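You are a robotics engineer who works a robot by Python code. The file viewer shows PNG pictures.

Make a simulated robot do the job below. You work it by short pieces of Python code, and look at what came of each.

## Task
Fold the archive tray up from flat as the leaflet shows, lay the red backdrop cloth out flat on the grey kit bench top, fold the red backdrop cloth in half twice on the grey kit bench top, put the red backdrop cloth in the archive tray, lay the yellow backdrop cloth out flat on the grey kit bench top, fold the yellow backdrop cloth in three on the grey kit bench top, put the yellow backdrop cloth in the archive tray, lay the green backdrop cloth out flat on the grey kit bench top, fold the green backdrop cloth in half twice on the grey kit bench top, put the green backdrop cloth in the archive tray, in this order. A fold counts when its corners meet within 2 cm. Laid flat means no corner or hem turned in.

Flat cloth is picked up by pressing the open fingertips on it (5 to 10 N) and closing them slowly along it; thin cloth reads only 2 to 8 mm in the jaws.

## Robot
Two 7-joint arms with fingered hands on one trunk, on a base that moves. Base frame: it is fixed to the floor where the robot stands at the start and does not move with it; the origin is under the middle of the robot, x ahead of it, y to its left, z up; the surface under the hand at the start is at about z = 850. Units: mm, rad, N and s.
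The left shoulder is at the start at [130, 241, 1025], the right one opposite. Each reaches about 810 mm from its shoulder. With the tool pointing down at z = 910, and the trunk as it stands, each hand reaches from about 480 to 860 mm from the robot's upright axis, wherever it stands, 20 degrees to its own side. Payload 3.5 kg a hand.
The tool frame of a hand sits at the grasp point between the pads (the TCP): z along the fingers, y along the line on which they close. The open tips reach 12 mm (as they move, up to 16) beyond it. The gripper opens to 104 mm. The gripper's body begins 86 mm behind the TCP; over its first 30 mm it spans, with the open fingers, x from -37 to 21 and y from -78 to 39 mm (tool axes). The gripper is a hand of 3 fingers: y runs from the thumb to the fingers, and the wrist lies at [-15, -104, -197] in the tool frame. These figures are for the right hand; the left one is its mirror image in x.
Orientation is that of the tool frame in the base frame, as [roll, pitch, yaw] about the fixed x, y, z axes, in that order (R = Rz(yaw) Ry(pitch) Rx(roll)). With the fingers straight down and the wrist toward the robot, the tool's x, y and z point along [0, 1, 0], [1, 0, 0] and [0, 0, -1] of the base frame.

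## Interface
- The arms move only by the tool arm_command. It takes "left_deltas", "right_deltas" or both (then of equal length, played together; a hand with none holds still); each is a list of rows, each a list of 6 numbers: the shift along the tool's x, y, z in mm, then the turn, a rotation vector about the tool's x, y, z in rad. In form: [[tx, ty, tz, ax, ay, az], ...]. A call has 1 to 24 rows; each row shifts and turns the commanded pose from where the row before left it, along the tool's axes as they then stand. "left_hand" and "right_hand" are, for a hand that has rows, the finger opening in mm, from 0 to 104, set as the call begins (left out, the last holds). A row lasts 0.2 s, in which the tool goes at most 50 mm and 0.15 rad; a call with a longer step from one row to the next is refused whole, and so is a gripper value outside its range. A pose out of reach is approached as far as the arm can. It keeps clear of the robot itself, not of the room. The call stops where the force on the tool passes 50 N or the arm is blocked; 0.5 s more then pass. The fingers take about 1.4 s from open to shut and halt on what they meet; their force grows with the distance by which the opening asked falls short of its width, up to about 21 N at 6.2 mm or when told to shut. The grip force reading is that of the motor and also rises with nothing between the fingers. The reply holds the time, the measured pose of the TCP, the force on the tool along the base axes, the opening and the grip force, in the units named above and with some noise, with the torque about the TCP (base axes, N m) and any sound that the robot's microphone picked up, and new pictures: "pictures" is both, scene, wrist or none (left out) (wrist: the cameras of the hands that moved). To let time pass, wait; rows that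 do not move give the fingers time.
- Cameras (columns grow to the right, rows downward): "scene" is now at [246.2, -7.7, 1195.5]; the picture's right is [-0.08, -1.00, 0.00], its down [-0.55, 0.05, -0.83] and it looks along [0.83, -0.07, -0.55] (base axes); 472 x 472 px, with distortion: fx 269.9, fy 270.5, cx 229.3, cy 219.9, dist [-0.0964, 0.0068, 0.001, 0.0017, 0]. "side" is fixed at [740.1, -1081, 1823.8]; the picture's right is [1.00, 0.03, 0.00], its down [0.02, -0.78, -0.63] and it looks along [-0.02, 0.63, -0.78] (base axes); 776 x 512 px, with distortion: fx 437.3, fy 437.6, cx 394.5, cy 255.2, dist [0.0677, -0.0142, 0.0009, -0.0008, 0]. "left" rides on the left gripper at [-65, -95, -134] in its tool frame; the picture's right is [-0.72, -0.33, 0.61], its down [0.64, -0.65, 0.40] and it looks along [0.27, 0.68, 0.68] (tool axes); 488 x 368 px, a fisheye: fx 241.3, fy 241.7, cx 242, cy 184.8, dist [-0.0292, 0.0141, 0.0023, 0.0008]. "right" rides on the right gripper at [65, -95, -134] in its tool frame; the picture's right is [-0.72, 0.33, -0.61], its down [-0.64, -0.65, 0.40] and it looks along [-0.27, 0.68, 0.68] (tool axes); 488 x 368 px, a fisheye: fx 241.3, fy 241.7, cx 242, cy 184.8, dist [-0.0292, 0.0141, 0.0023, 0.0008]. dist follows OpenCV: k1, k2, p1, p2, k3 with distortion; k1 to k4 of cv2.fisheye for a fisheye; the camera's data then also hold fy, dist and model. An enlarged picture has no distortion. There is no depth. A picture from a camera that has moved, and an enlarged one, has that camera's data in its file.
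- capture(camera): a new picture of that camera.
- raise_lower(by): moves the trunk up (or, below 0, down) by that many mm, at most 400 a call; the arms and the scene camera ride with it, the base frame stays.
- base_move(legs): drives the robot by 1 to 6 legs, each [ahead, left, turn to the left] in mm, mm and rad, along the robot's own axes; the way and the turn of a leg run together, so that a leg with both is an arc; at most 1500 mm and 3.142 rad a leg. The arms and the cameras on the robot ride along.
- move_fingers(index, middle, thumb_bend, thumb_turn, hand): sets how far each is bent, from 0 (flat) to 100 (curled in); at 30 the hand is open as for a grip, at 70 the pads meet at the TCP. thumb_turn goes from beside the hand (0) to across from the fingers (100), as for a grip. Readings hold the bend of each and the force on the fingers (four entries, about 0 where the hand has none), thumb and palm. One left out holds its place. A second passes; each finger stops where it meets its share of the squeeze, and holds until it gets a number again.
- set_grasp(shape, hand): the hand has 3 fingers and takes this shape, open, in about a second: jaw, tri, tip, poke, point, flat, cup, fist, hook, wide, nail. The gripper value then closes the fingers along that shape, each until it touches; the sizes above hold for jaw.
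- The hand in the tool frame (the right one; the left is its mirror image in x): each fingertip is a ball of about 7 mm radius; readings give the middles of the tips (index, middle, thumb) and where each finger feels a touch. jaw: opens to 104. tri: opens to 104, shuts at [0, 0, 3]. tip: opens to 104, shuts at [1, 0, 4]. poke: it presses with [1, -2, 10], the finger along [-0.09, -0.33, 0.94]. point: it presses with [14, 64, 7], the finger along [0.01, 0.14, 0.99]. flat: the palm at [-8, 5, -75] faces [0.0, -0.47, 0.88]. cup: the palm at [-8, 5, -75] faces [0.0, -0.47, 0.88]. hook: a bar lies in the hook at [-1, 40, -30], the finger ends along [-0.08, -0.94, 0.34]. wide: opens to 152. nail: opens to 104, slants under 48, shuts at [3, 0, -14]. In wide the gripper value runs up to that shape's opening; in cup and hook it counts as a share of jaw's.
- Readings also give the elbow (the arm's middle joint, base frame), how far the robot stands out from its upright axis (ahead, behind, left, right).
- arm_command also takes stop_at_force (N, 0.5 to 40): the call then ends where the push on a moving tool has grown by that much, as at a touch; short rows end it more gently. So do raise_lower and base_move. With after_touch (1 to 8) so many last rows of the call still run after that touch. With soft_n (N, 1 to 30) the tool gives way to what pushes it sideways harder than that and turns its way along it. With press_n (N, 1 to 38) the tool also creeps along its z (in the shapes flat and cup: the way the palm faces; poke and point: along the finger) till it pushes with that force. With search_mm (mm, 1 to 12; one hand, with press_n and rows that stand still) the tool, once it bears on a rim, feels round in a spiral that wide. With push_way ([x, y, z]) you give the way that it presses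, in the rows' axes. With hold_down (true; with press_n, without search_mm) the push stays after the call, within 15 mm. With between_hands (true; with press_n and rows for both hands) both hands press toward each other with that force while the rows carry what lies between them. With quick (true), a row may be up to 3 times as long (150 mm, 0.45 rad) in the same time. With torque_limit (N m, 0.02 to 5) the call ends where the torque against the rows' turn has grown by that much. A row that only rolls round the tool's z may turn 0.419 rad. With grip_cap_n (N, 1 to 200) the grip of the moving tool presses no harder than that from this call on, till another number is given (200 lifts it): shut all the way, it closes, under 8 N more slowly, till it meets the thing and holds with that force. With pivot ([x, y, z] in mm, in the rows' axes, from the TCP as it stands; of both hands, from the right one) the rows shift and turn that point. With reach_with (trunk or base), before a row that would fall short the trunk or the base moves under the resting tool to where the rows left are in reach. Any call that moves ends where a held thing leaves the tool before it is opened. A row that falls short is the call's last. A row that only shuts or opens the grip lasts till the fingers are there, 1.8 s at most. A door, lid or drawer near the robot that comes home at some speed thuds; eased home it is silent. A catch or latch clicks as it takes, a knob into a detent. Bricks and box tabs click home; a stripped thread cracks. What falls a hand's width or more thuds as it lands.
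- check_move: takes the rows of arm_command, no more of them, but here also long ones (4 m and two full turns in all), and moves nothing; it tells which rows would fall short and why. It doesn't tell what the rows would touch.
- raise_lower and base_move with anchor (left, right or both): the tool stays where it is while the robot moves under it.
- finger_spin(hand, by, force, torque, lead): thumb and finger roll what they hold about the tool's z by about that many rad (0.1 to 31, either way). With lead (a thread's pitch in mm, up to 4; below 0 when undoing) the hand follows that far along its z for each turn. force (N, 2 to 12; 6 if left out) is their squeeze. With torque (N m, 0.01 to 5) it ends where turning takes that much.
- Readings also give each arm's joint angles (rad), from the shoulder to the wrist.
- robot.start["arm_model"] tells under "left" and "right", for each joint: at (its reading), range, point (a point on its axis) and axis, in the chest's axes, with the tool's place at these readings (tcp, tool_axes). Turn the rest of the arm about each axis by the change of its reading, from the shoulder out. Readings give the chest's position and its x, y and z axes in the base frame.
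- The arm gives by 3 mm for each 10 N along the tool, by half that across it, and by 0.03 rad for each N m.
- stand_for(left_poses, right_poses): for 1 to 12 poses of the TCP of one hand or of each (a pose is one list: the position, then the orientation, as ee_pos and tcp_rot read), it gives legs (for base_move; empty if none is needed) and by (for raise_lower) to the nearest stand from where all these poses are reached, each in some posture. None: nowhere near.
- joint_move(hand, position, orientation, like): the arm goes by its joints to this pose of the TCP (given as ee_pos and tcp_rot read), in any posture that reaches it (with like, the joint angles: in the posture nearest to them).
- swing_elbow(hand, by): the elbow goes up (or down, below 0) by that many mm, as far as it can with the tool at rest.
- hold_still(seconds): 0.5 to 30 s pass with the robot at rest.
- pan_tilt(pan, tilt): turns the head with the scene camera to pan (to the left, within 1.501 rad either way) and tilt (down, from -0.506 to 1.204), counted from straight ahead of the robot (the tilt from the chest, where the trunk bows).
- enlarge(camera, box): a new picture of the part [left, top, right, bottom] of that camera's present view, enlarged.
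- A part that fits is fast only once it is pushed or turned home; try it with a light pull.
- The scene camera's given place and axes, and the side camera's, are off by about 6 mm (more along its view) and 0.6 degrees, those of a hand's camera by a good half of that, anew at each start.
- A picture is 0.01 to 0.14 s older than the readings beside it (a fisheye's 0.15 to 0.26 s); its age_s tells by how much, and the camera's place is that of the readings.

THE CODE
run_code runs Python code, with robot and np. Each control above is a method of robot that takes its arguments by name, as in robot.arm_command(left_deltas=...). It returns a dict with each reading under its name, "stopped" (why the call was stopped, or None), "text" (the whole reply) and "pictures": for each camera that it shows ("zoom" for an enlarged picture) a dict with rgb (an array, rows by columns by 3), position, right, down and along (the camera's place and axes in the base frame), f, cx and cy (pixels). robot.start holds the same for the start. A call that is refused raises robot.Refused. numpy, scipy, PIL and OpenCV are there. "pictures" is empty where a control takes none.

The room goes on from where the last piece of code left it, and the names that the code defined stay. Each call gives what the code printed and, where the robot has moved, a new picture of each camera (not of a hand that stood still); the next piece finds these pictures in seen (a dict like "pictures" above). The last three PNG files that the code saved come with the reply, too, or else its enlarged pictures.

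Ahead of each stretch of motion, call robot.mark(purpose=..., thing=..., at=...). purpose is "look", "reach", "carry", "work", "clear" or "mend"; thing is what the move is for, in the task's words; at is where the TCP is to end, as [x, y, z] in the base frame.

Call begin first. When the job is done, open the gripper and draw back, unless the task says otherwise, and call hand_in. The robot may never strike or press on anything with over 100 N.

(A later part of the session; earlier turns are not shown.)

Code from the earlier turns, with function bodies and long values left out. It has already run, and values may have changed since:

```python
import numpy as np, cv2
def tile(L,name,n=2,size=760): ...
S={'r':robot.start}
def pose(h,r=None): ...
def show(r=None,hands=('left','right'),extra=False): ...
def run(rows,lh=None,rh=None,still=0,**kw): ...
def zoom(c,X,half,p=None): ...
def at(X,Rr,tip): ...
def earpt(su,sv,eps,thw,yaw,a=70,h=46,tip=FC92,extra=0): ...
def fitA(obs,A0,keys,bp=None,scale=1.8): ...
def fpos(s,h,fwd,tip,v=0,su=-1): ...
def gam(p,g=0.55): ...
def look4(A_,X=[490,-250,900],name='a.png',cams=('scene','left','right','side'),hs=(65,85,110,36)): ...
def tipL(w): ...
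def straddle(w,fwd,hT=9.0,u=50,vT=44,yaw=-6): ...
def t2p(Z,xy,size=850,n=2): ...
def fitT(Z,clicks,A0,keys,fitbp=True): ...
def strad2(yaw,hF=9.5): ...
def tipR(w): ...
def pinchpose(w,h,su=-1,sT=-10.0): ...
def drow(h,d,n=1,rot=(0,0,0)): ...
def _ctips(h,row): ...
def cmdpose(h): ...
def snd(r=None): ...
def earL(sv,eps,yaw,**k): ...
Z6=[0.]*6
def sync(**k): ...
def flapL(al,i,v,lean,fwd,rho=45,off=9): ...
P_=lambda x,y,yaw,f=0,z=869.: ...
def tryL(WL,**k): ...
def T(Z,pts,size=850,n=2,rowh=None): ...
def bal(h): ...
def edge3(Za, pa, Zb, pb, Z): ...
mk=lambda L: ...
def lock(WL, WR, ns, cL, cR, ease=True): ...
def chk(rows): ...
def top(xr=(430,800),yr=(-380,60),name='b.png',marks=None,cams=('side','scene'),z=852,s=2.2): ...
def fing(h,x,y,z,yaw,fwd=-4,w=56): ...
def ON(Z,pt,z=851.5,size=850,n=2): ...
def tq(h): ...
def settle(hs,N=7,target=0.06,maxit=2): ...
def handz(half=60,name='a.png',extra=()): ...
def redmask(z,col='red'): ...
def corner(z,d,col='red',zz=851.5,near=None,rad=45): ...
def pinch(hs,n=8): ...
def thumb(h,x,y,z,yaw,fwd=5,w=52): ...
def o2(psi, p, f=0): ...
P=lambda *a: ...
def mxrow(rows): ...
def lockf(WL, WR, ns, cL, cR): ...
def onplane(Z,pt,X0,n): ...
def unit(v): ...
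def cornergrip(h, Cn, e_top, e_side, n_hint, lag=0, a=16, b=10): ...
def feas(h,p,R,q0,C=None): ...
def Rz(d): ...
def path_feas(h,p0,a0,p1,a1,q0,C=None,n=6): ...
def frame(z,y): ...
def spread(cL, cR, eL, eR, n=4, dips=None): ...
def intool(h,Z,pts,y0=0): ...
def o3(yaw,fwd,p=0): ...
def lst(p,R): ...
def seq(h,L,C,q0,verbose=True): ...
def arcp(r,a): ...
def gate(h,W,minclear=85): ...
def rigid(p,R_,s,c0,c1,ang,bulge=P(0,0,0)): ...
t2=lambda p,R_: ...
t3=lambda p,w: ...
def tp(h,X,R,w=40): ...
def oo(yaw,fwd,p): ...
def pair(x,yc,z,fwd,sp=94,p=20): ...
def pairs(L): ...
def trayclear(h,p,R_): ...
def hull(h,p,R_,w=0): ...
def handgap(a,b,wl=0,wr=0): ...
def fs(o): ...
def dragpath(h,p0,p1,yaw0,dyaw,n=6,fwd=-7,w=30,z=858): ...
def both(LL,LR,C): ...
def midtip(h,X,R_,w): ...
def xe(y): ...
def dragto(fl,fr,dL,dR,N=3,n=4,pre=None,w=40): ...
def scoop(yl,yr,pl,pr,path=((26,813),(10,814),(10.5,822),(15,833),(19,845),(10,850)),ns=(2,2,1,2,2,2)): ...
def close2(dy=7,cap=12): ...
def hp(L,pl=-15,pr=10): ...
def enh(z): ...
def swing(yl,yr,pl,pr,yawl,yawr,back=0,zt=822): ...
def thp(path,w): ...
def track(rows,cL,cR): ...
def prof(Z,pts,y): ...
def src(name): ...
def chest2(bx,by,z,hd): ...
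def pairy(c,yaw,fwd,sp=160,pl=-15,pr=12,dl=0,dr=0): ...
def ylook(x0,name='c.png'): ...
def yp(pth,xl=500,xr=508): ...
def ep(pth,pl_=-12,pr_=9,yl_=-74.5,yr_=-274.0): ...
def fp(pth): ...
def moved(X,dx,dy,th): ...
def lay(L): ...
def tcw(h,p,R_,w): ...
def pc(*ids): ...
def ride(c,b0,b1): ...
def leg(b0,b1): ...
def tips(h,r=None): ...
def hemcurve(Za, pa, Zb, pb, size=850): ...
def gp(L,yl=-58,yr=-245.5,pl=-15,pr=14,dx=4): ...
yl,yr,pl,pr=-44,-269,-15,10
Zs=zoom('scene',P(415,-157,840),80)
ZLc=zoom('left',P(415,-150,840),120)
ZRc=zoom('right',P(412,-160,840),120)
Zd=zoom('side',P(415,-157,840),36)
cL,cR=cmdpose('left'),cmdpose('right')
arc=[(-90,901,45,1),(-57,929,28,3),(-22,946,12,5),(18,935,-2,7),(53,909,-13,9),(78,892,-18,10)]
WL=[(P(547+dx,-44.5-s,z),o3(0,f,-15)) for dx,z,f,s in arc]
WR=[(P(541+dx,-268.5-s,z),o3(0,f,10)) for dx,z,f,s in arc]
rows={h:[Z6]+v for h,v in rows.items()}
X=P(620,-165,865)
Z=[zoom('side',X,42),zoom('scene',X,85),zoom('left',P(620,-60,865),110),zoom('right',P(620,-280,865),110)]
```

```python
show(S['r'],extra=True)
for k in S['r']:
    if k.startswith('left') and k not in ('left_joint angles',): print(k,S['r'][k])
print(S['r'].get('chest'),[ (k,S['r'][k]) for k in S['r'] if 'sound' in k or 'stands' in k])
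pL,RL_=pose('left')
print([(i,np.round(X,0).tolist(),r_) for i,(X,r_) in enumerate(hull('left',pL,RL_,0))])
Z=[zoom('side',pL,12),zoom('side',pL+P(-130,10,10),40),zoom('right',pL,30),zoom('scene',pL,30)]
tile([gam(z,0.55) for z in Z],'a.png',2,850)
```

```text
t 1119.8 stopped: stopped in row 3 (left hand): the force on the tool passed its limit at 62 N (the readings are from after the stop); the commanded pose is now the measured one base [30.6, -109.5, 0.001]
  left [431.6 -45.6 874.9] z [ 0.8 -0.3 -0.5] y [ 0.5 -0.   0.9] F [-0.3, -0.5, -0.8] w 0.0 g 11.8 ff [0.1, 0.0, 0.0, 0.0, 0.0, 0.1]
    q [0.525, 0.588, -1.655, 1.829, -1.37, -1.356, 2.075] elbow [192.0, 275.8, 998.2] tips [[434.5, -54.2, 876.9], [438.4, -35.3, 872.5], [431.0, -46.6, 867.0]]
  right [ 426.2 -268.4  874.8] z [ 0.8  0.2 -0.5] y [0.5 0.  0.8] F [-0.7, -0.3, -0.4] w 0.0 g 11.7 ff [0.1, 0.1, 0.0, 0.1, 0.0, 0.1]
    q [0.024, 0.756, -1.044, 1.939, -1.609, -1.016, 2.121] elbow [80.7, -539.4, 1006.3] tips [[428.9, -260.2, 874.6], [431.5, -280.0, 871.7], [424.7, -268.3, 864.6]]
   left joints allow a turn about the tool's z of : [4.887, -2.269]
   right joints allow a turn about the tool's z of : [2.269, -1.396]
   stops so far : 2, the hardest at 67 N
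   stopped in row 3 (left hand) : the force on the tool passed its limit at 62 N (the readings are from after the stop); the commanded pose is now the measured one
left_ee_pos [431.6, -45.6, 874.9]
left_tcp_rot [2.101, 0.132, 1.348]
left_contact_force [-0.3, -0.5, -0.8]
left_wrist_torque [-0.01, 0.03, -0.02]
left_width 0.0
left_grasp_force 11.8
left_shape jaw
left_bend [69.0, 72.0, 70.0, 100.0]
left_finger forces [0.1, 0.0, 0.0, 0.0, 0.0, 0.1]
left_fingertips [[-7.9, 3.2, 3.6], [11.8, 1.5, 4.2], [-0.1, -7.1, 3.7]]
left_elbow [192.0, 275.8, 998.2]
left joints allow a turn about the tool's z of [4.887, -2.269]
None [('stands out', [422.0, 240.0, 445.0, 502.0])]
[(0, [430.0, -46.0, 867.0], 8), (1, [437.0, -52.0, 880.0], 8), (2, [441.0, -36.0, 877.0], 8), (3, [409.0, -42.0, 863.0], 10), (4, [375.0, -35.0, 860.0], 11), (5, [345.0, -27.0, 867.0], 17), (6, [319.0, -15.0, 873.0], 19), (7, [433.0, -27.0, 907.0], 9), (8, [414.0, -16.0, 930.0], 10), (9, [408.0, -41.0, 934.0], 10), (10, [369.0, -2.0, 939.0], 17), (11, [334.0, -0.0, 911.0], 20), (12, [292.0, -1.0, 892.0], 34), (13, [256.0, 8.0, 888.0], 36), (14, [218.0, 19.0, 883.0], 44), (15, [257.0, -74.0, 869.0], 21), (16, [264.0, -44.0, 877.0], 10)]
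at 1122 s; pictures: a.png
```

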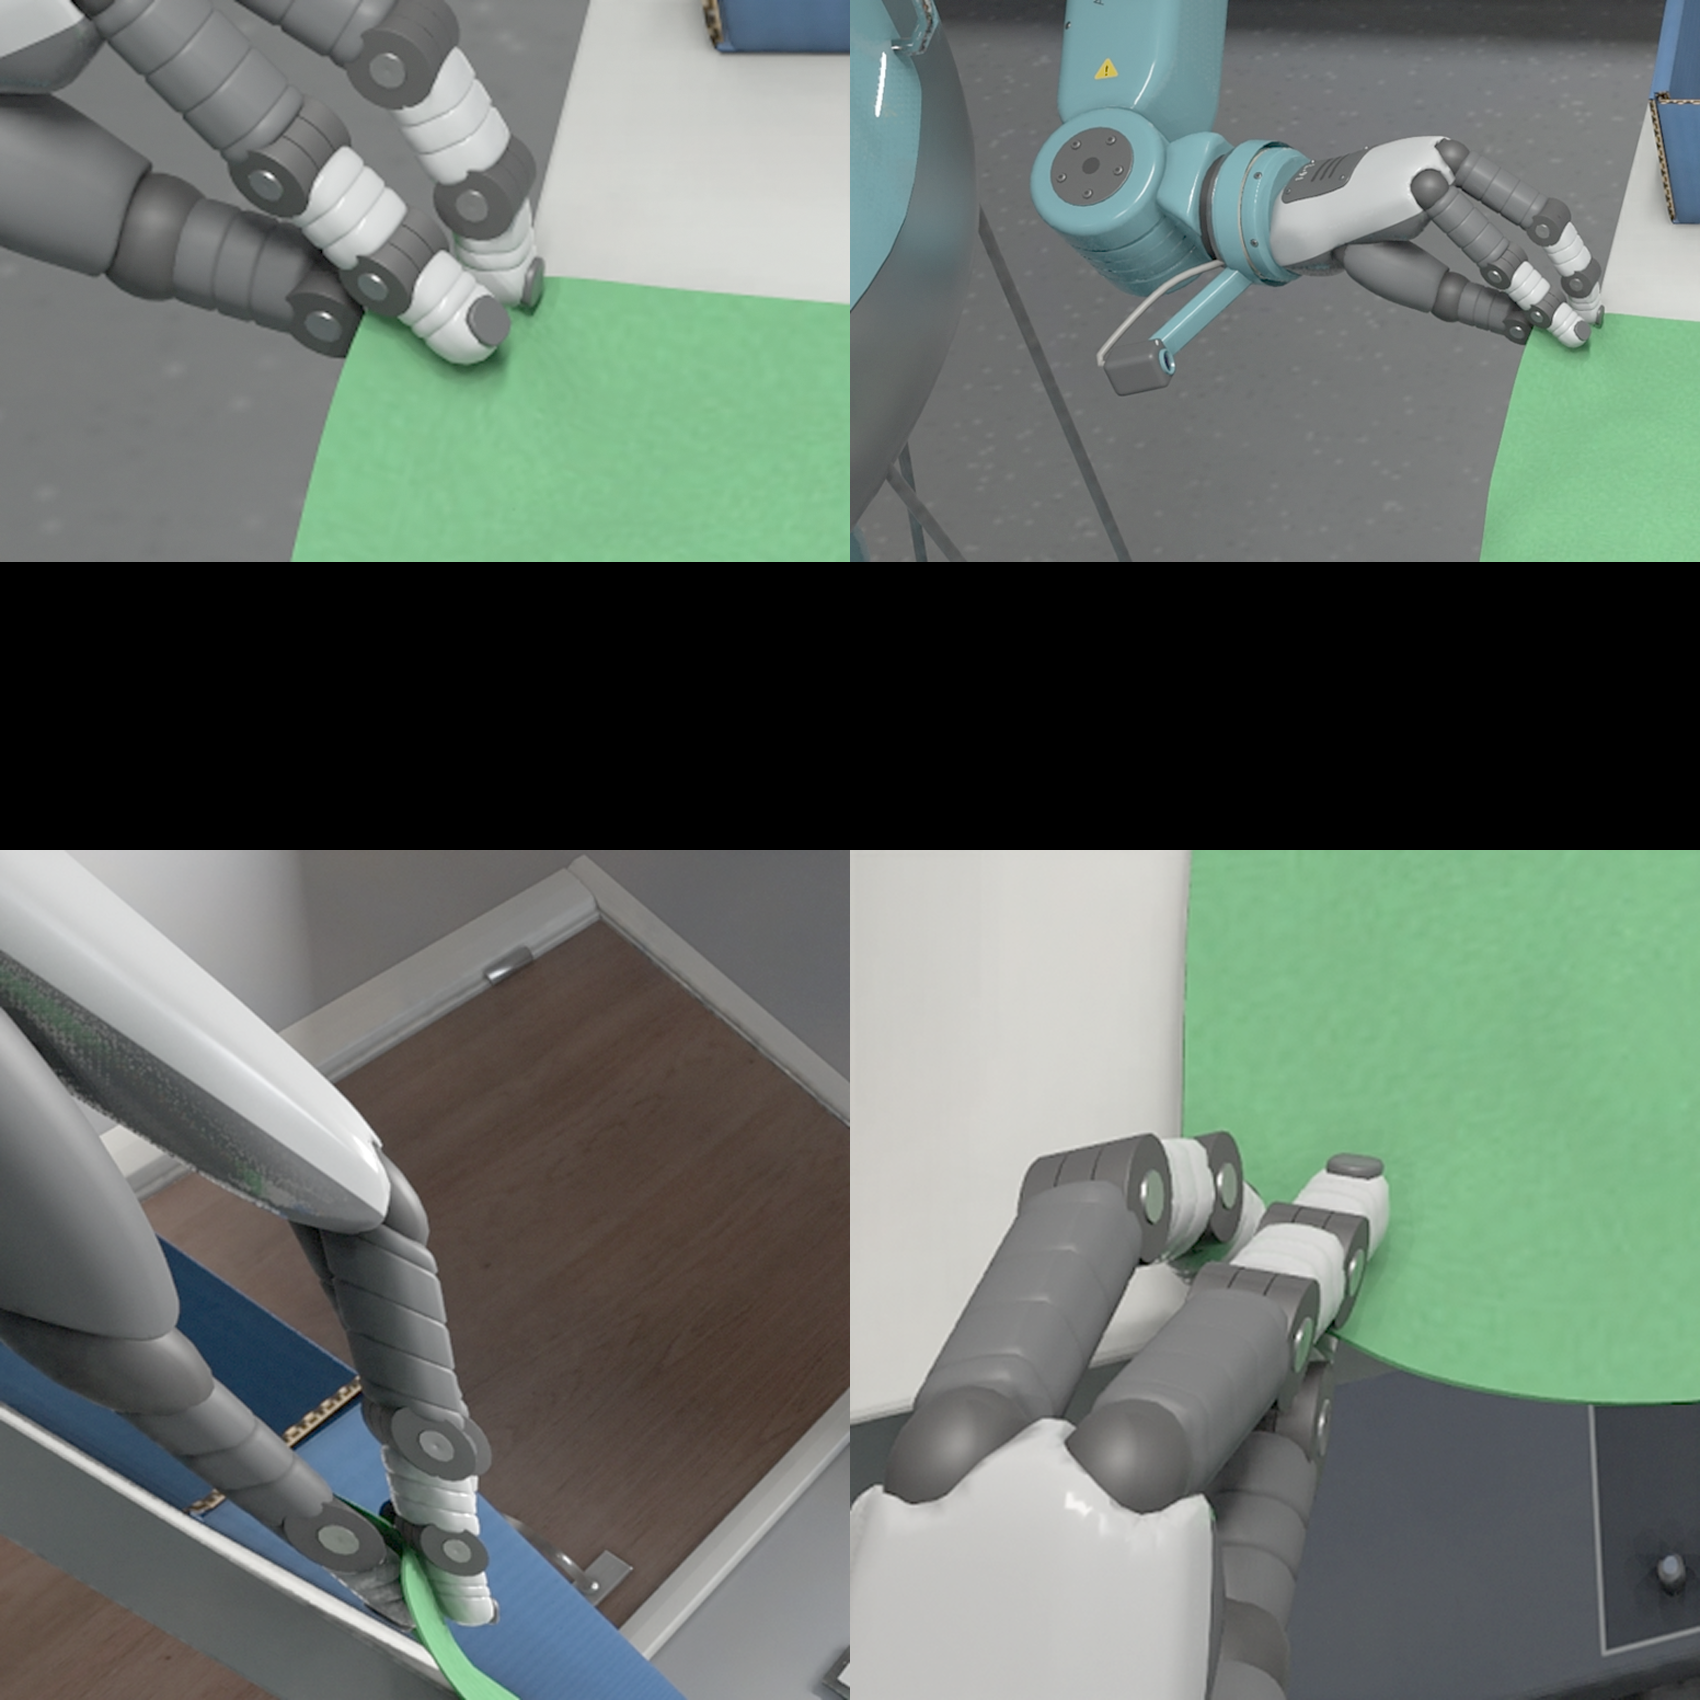

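```python
cL,cR=cmdpose('left'),cmdpose('right');print(cL[0],cR[0])
WL=[(P(547+dx,-45-s,z),o3(0,f,-15)) for dx,z,f,s in arc];WR=[(P(541+dx,-268-s,z),o3(0,f,10)) for dx,z,f,s in arc]
rows=lockf(WL,WR,[4,3,3,3,3,3],cL,cR)
if gate('right',WR) and chk(rows):
    robot.mark(purpose='work',thing='green backdrop cloth',at=[652,-280,874])
    run(rows,still=1,grip_cap_n=9);show(S['r'],extra=True)
X=P(620,-165,865)
Z=[zoom('side',X,42),zoom('scene',X,85),zoom('left',P(620,-60,865),110),zoom('right',P(620,-280,865),110)]
tile([gam(z,0.75) for z in Z],'a.png',2,850)
ZZ=top((480,740),(-330,10),s=2.2)
```

```text
[432.3 -43.9 873.1] [ 425.1 -269.6  874.5]
right [(0.0, 0.0, 0.34, 4.0, 206.0), (0.0, 0.0, 0.22, 4.0, 202.0), (0.0, 0.0, 0.34, 4.0, 194.0), (0.0, 0.0, 0.66, 4.0, 180.0), (0.0, 0.0, 0.69, 6.0, 155.0), (0.0, 0.0, 0.71, 6.0, 138.0)]
19 rows [(np.float64(15.5), np.float64(0.105)), (np.float64(15.5), np.float64(0.105))] every row is in reach
left fingertips at the last pose, as now bent (base frame): [[627.0, -64.0, 890.0], [624.0, -45.0, 886.0], [617.0, -55.0, 891.0]]
right fingertips at the last pose, as now bent (base frame): [[619.0, -269.0, 890.0], [617.0, -289.0, 887.0], [609.0, -278.0, 891.0]]
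t 1125.8 stopped: None base [30.6, -109.5, 0.001]
  left [624.7 -55.3 891.2] z [-0.3 -0.3 -0.9] y [ 0.9 -0.  -0.3] F [0.0, 0.2, -0.8] w 0.0 g 8.7 ff [0.1, 0.0, 0.1, 0.0, 0.0, 0.0]
    q [1.211, 0.23, -1.178, 1.035, 0.981, -1.169, 0.853] elbow [358.1, 171.7, 1121.6] tips [[627.0, -63.4, 888.3], [623.9, -45.0, 884.0], [616.5, -56.0, 889.3]]
  right [ 618.9 -277.1  891.8] z [-0.3  0.2 -0.9] y [ 0.9 -0.  -0.3] F [-0.5, 0.2, 0.5] w 0.0 g 9.1 ff [0.0, 0.0, 0.1, 0.0, 0.1, 0.0]
    q [1.066, 0.415, -0.902, 1.185, 0.86, -1.319, 0.628] elbow [328.7, -452.3, 1092.1] tips [[619.5, -269.8, 887.9], [617.2, -286.7, 885.4], [609.9, -278.1, 889.9]]
   left joints allow a turn about the tool's z of : [0.873, -0.873]
   right joints allow a turn about the tool's z of : [1.047, -1.047]
   stops so far : 2, the hardest at 67 N
at 1127 s; pictures: scene, right, left, side, a.png, b.png
```

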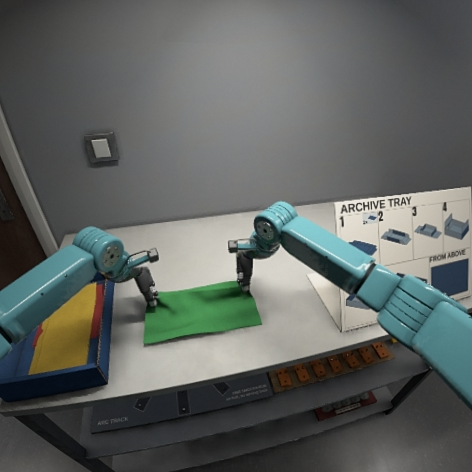

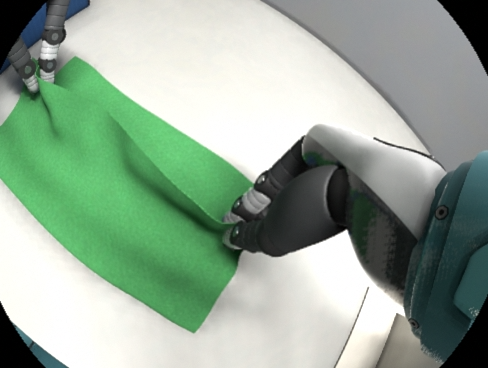

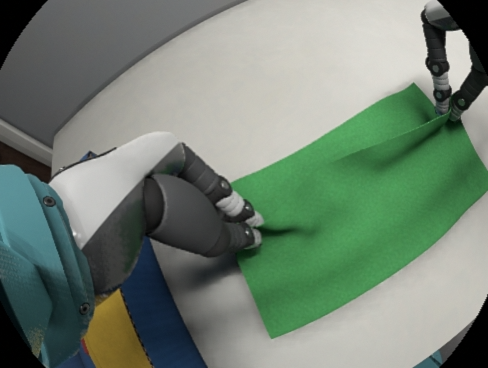

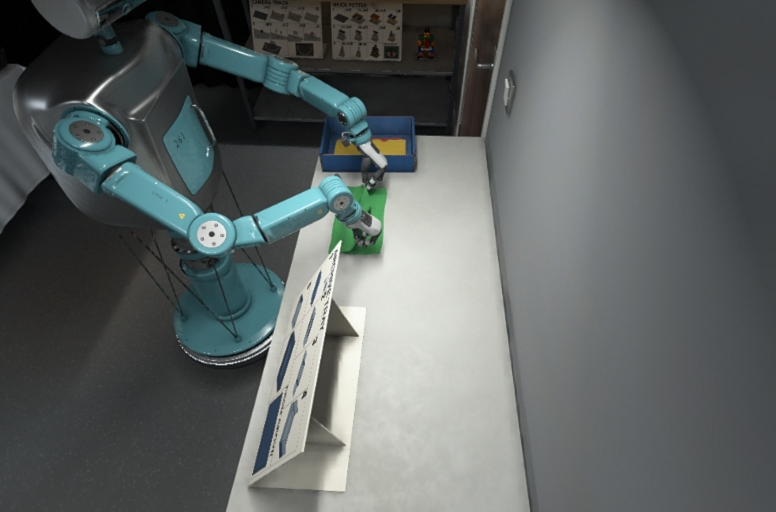

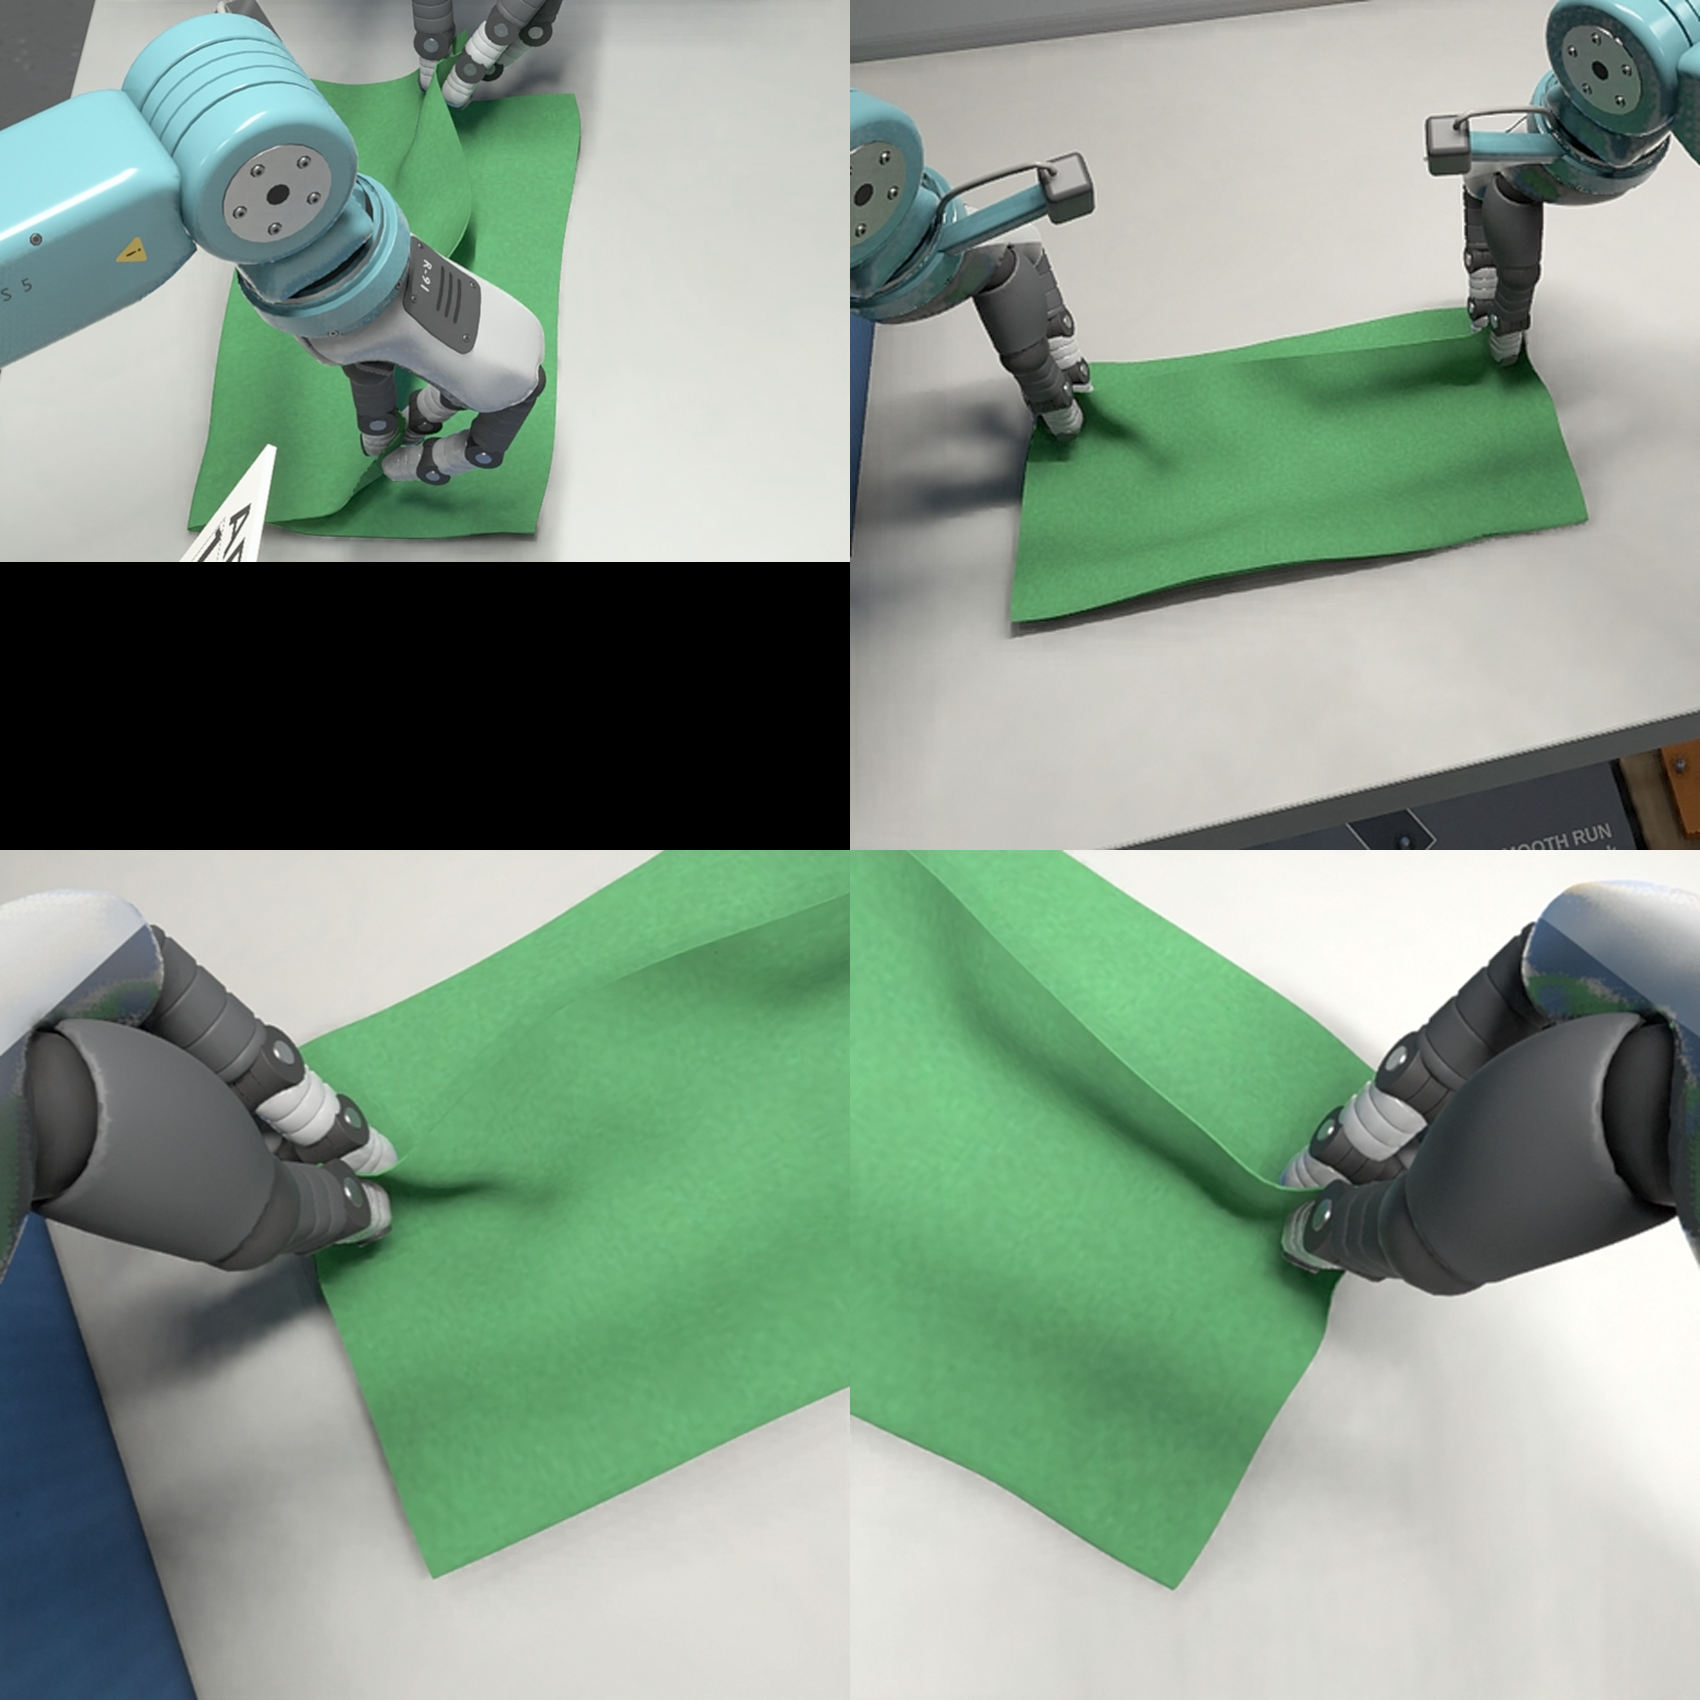

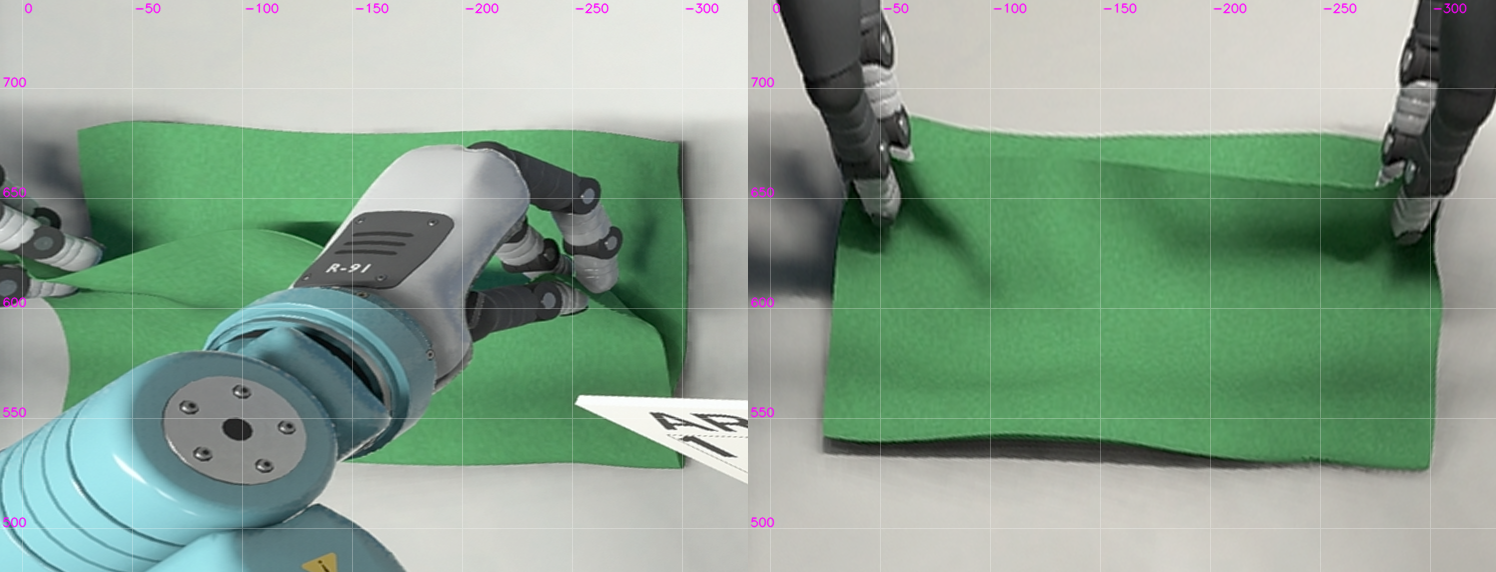

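```python
Z=[zoom('side',P(535,-298,855),9),zoom('scene',P(535,-290,855),16),zoom('right',P(535,-298,855),30),zoom('left',P(540,-25,855),30)]
tile([gam(z,0.7) for z in Z],'a.png',2,850)
Z2=[zoom('side',P(622,-285,890),10),zoom('left',P(622,-285,890),22),zoom('side',P(628,-45,890),10),zoom('right',P(628,-45,890),22)]
tile([gam(z,0.6) for z in Z2],'c.png',2,850)
src('intool')
```

```text
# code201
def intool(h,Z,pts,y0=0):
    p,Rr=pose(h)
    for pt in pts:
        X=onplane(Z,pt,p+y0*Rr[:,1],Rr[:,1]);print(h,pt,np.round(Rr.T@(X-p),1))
at 1127 s; pictures: a.png, c.png
```

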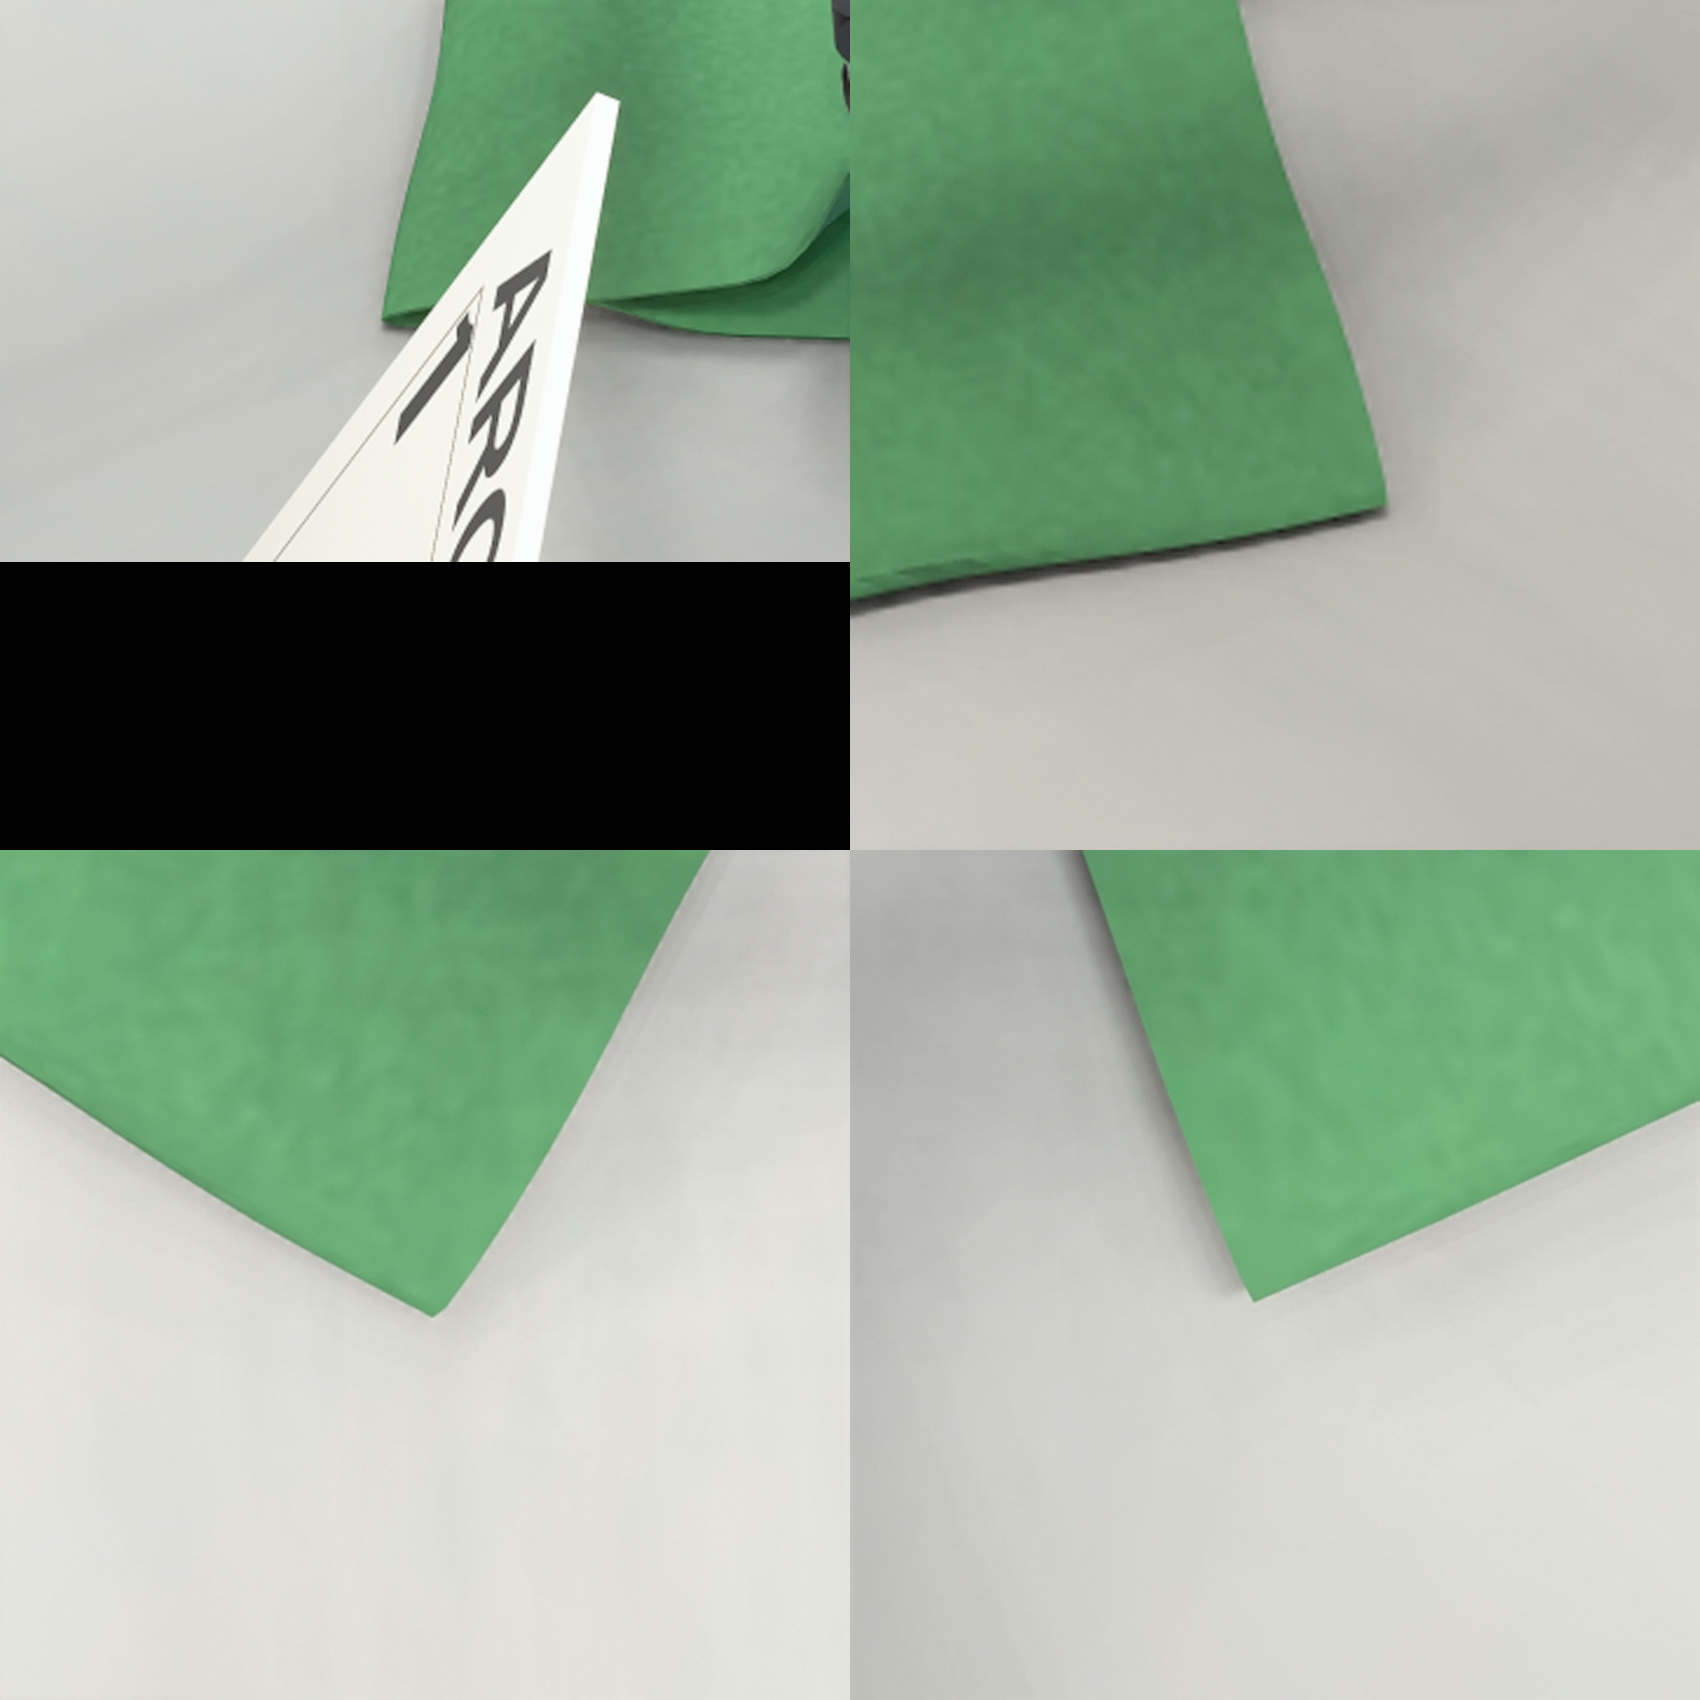

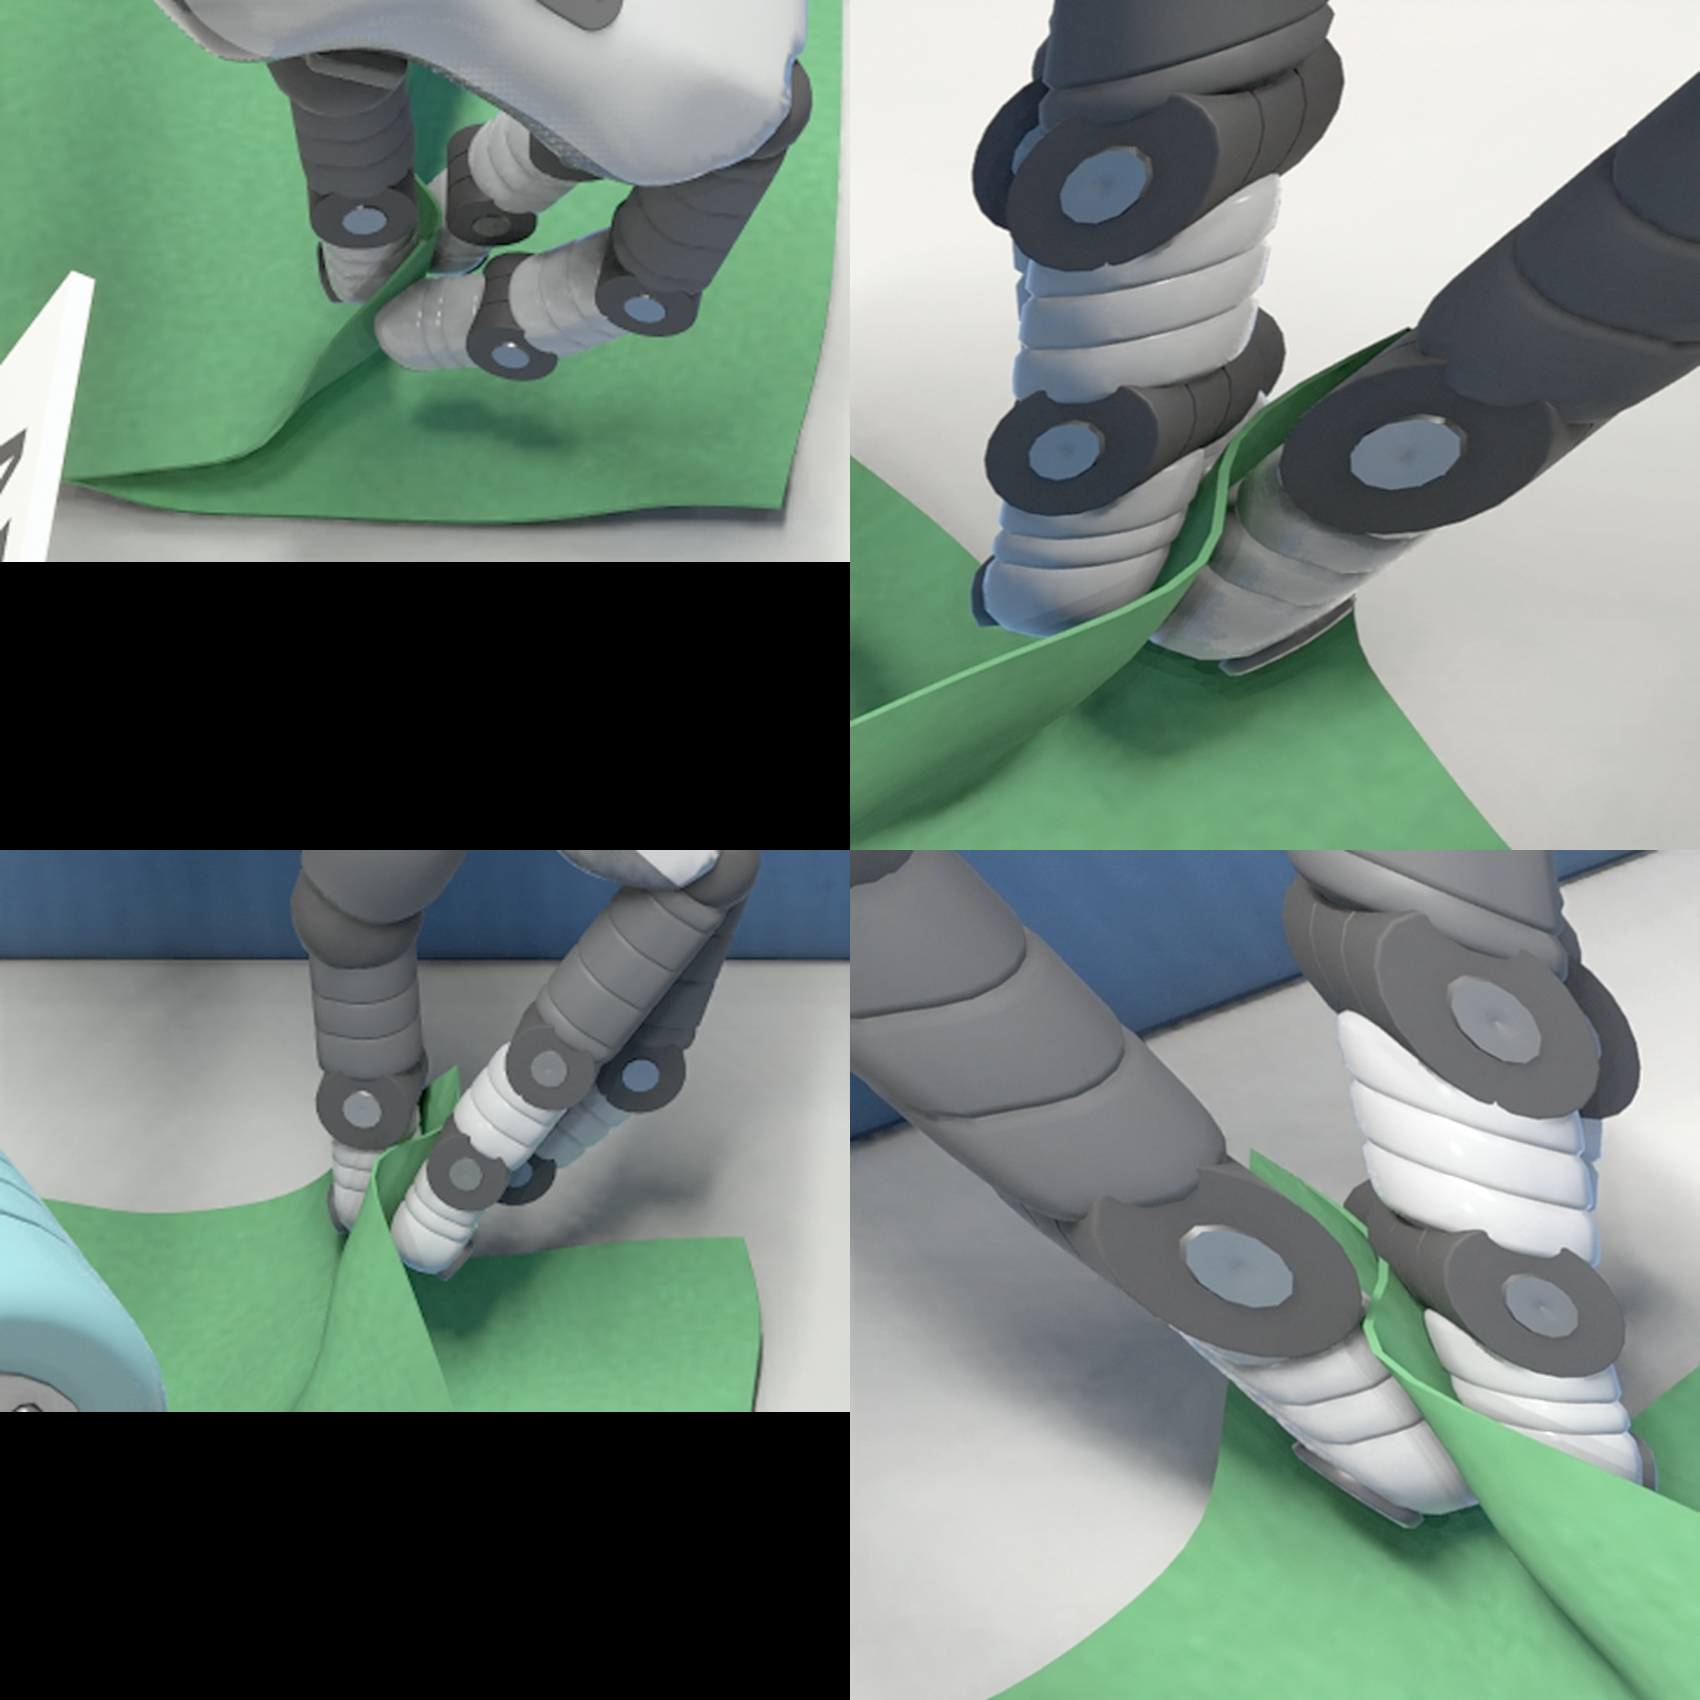

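```python
Dp=T(Z2,[(457,1066),(1253,1150)]);pL,RL_=pose('left');print('D in tool',np.round(RL_.T@(Dp-pL),1))
intool('right',Z2,[(1410,328),(1232,450),(1205,555)],y0=0);intool('right',Z2,[(1410,328),(1232,450),(1205,555)],y0=-3)
Fr=T(Z,[(383,321),(1386,503),(434,1316)])
ON(Z,(1254,1302),857);ON(Z2,(783,508),855);ON(Z2,(745,1238),860)
```

```text
[632.9 -42.4 906.5] [0.2 0.2] [[626.3, 20.6], [655.5, 29.5]]
D in tool [  8.1   3.  -19.9]
right (1410, 328) [-17.4   0.  -13.2]
right (1232, 450) [-0.7  0.  -7.2]
right (1205, 555) [-9.1  0.   7.8]
right (1410, 328) [ -9.8  -3.  -16.6]
right (1232, 450) [  6.4  -3.  -10.7]
right (1205, 555) [-1.8 -3.   3.8]
[ 527.6 -299.9  850.9] [0.2 0.4 0.4] [[527.5, -299.7], [527.2, -299.7], [527.8, -300.3]]
[535.6 -23.2 857. ]
[ 675.9 -300.8  855. ]
[682.1 -34.2 860. ]
at 1127 s; pictures: none, as the robot has not moved
```

```python
cL,cR=cmdpose('left'),cmdpose('right')
def fp(L): return [(P(547+dx,-54,851+dz),o3(0,f,-15)) for dx,dz,f in L],[(P(540+dx+1.5,-277.5,851+dz+2.5),o3(0,f,10)) for dx,dz,f in L]
WL,WR=fp([(56,80,-13),(32,113,-8)])
rows=lockf(WL,WR,[3,3],cL,cR)
if gate('right',WR) and chk(rows):
    robot.mark(purpose='mend',thing='green backdrop cloth',at=[float(v) for v in WR[-1][0]])
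    run(rows,still=1);show(S['r'])
Z=[zoom('side',P(580,-295,880),22),zoom('scene',P(570,-165,880),85),zoom('left',P(570,-30,870),90),zoom('right',P(570,-295,870),90)]
tile([gam(z,0.7) for z in Z],'a.png',2,850)
Z2=[zoom('side',P(580,-30,880),22)];tile([gam(Z2[0],0.7)],'c.png',1,850)
```

```text
right [(0.0, 0.0, 0.61, 6.0, 160.0), (0.0, 0.0, 0.56, 6.0, 177.0)]
6 rows [(np.float64(15.0), np.float64(0.029)), (np.float64(16.2), np.float64(0.029))] every row is in reach
left fingertips at the last pose, as now bent (base frame): [[582.0, -62.0, 961.0], [579.0, -45.0, 957.0], [572.0, -54.0, 960.0]]
right fingertips at the last pose, as now bent (base frame): [[575.0, -271.0, 963.0], [573.0, -287.0, 959.0], [565.0, -279.0, 963.0]]
t 1128.3 stopped: None base [30.6, -109.5, 0.001]
  left [579.2 -54.1 964.1] z [-0.1 -0.3 -1. ] y [ 1.   0.  -0.1] F [0.0, -0.5, 0.2] w 0.0 g 9.2 ff [0.0, 0.0, 0.0, 0.0, 0.1, 0.0]
  right [ 572.7 -278.5  966. ] z [-0.1  0.2 -1. ] y [ 1.  -0.  -0.1] F [-0.4, 0.3, -0.2] w 0.0 g 8.8 ff [0.0, 0.0, 0.1, 0.0, 0.1, 0.0]
   left joints allow a turn about the tool's z of : [1.92, -1.571]
   right joints allow a turn about the tool's z of : [2.094, -1.92]
   stops so far : 2, the hardest at 67 N
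at 1130 s; pictures: scene, right, left, side, a.png, c.png
```

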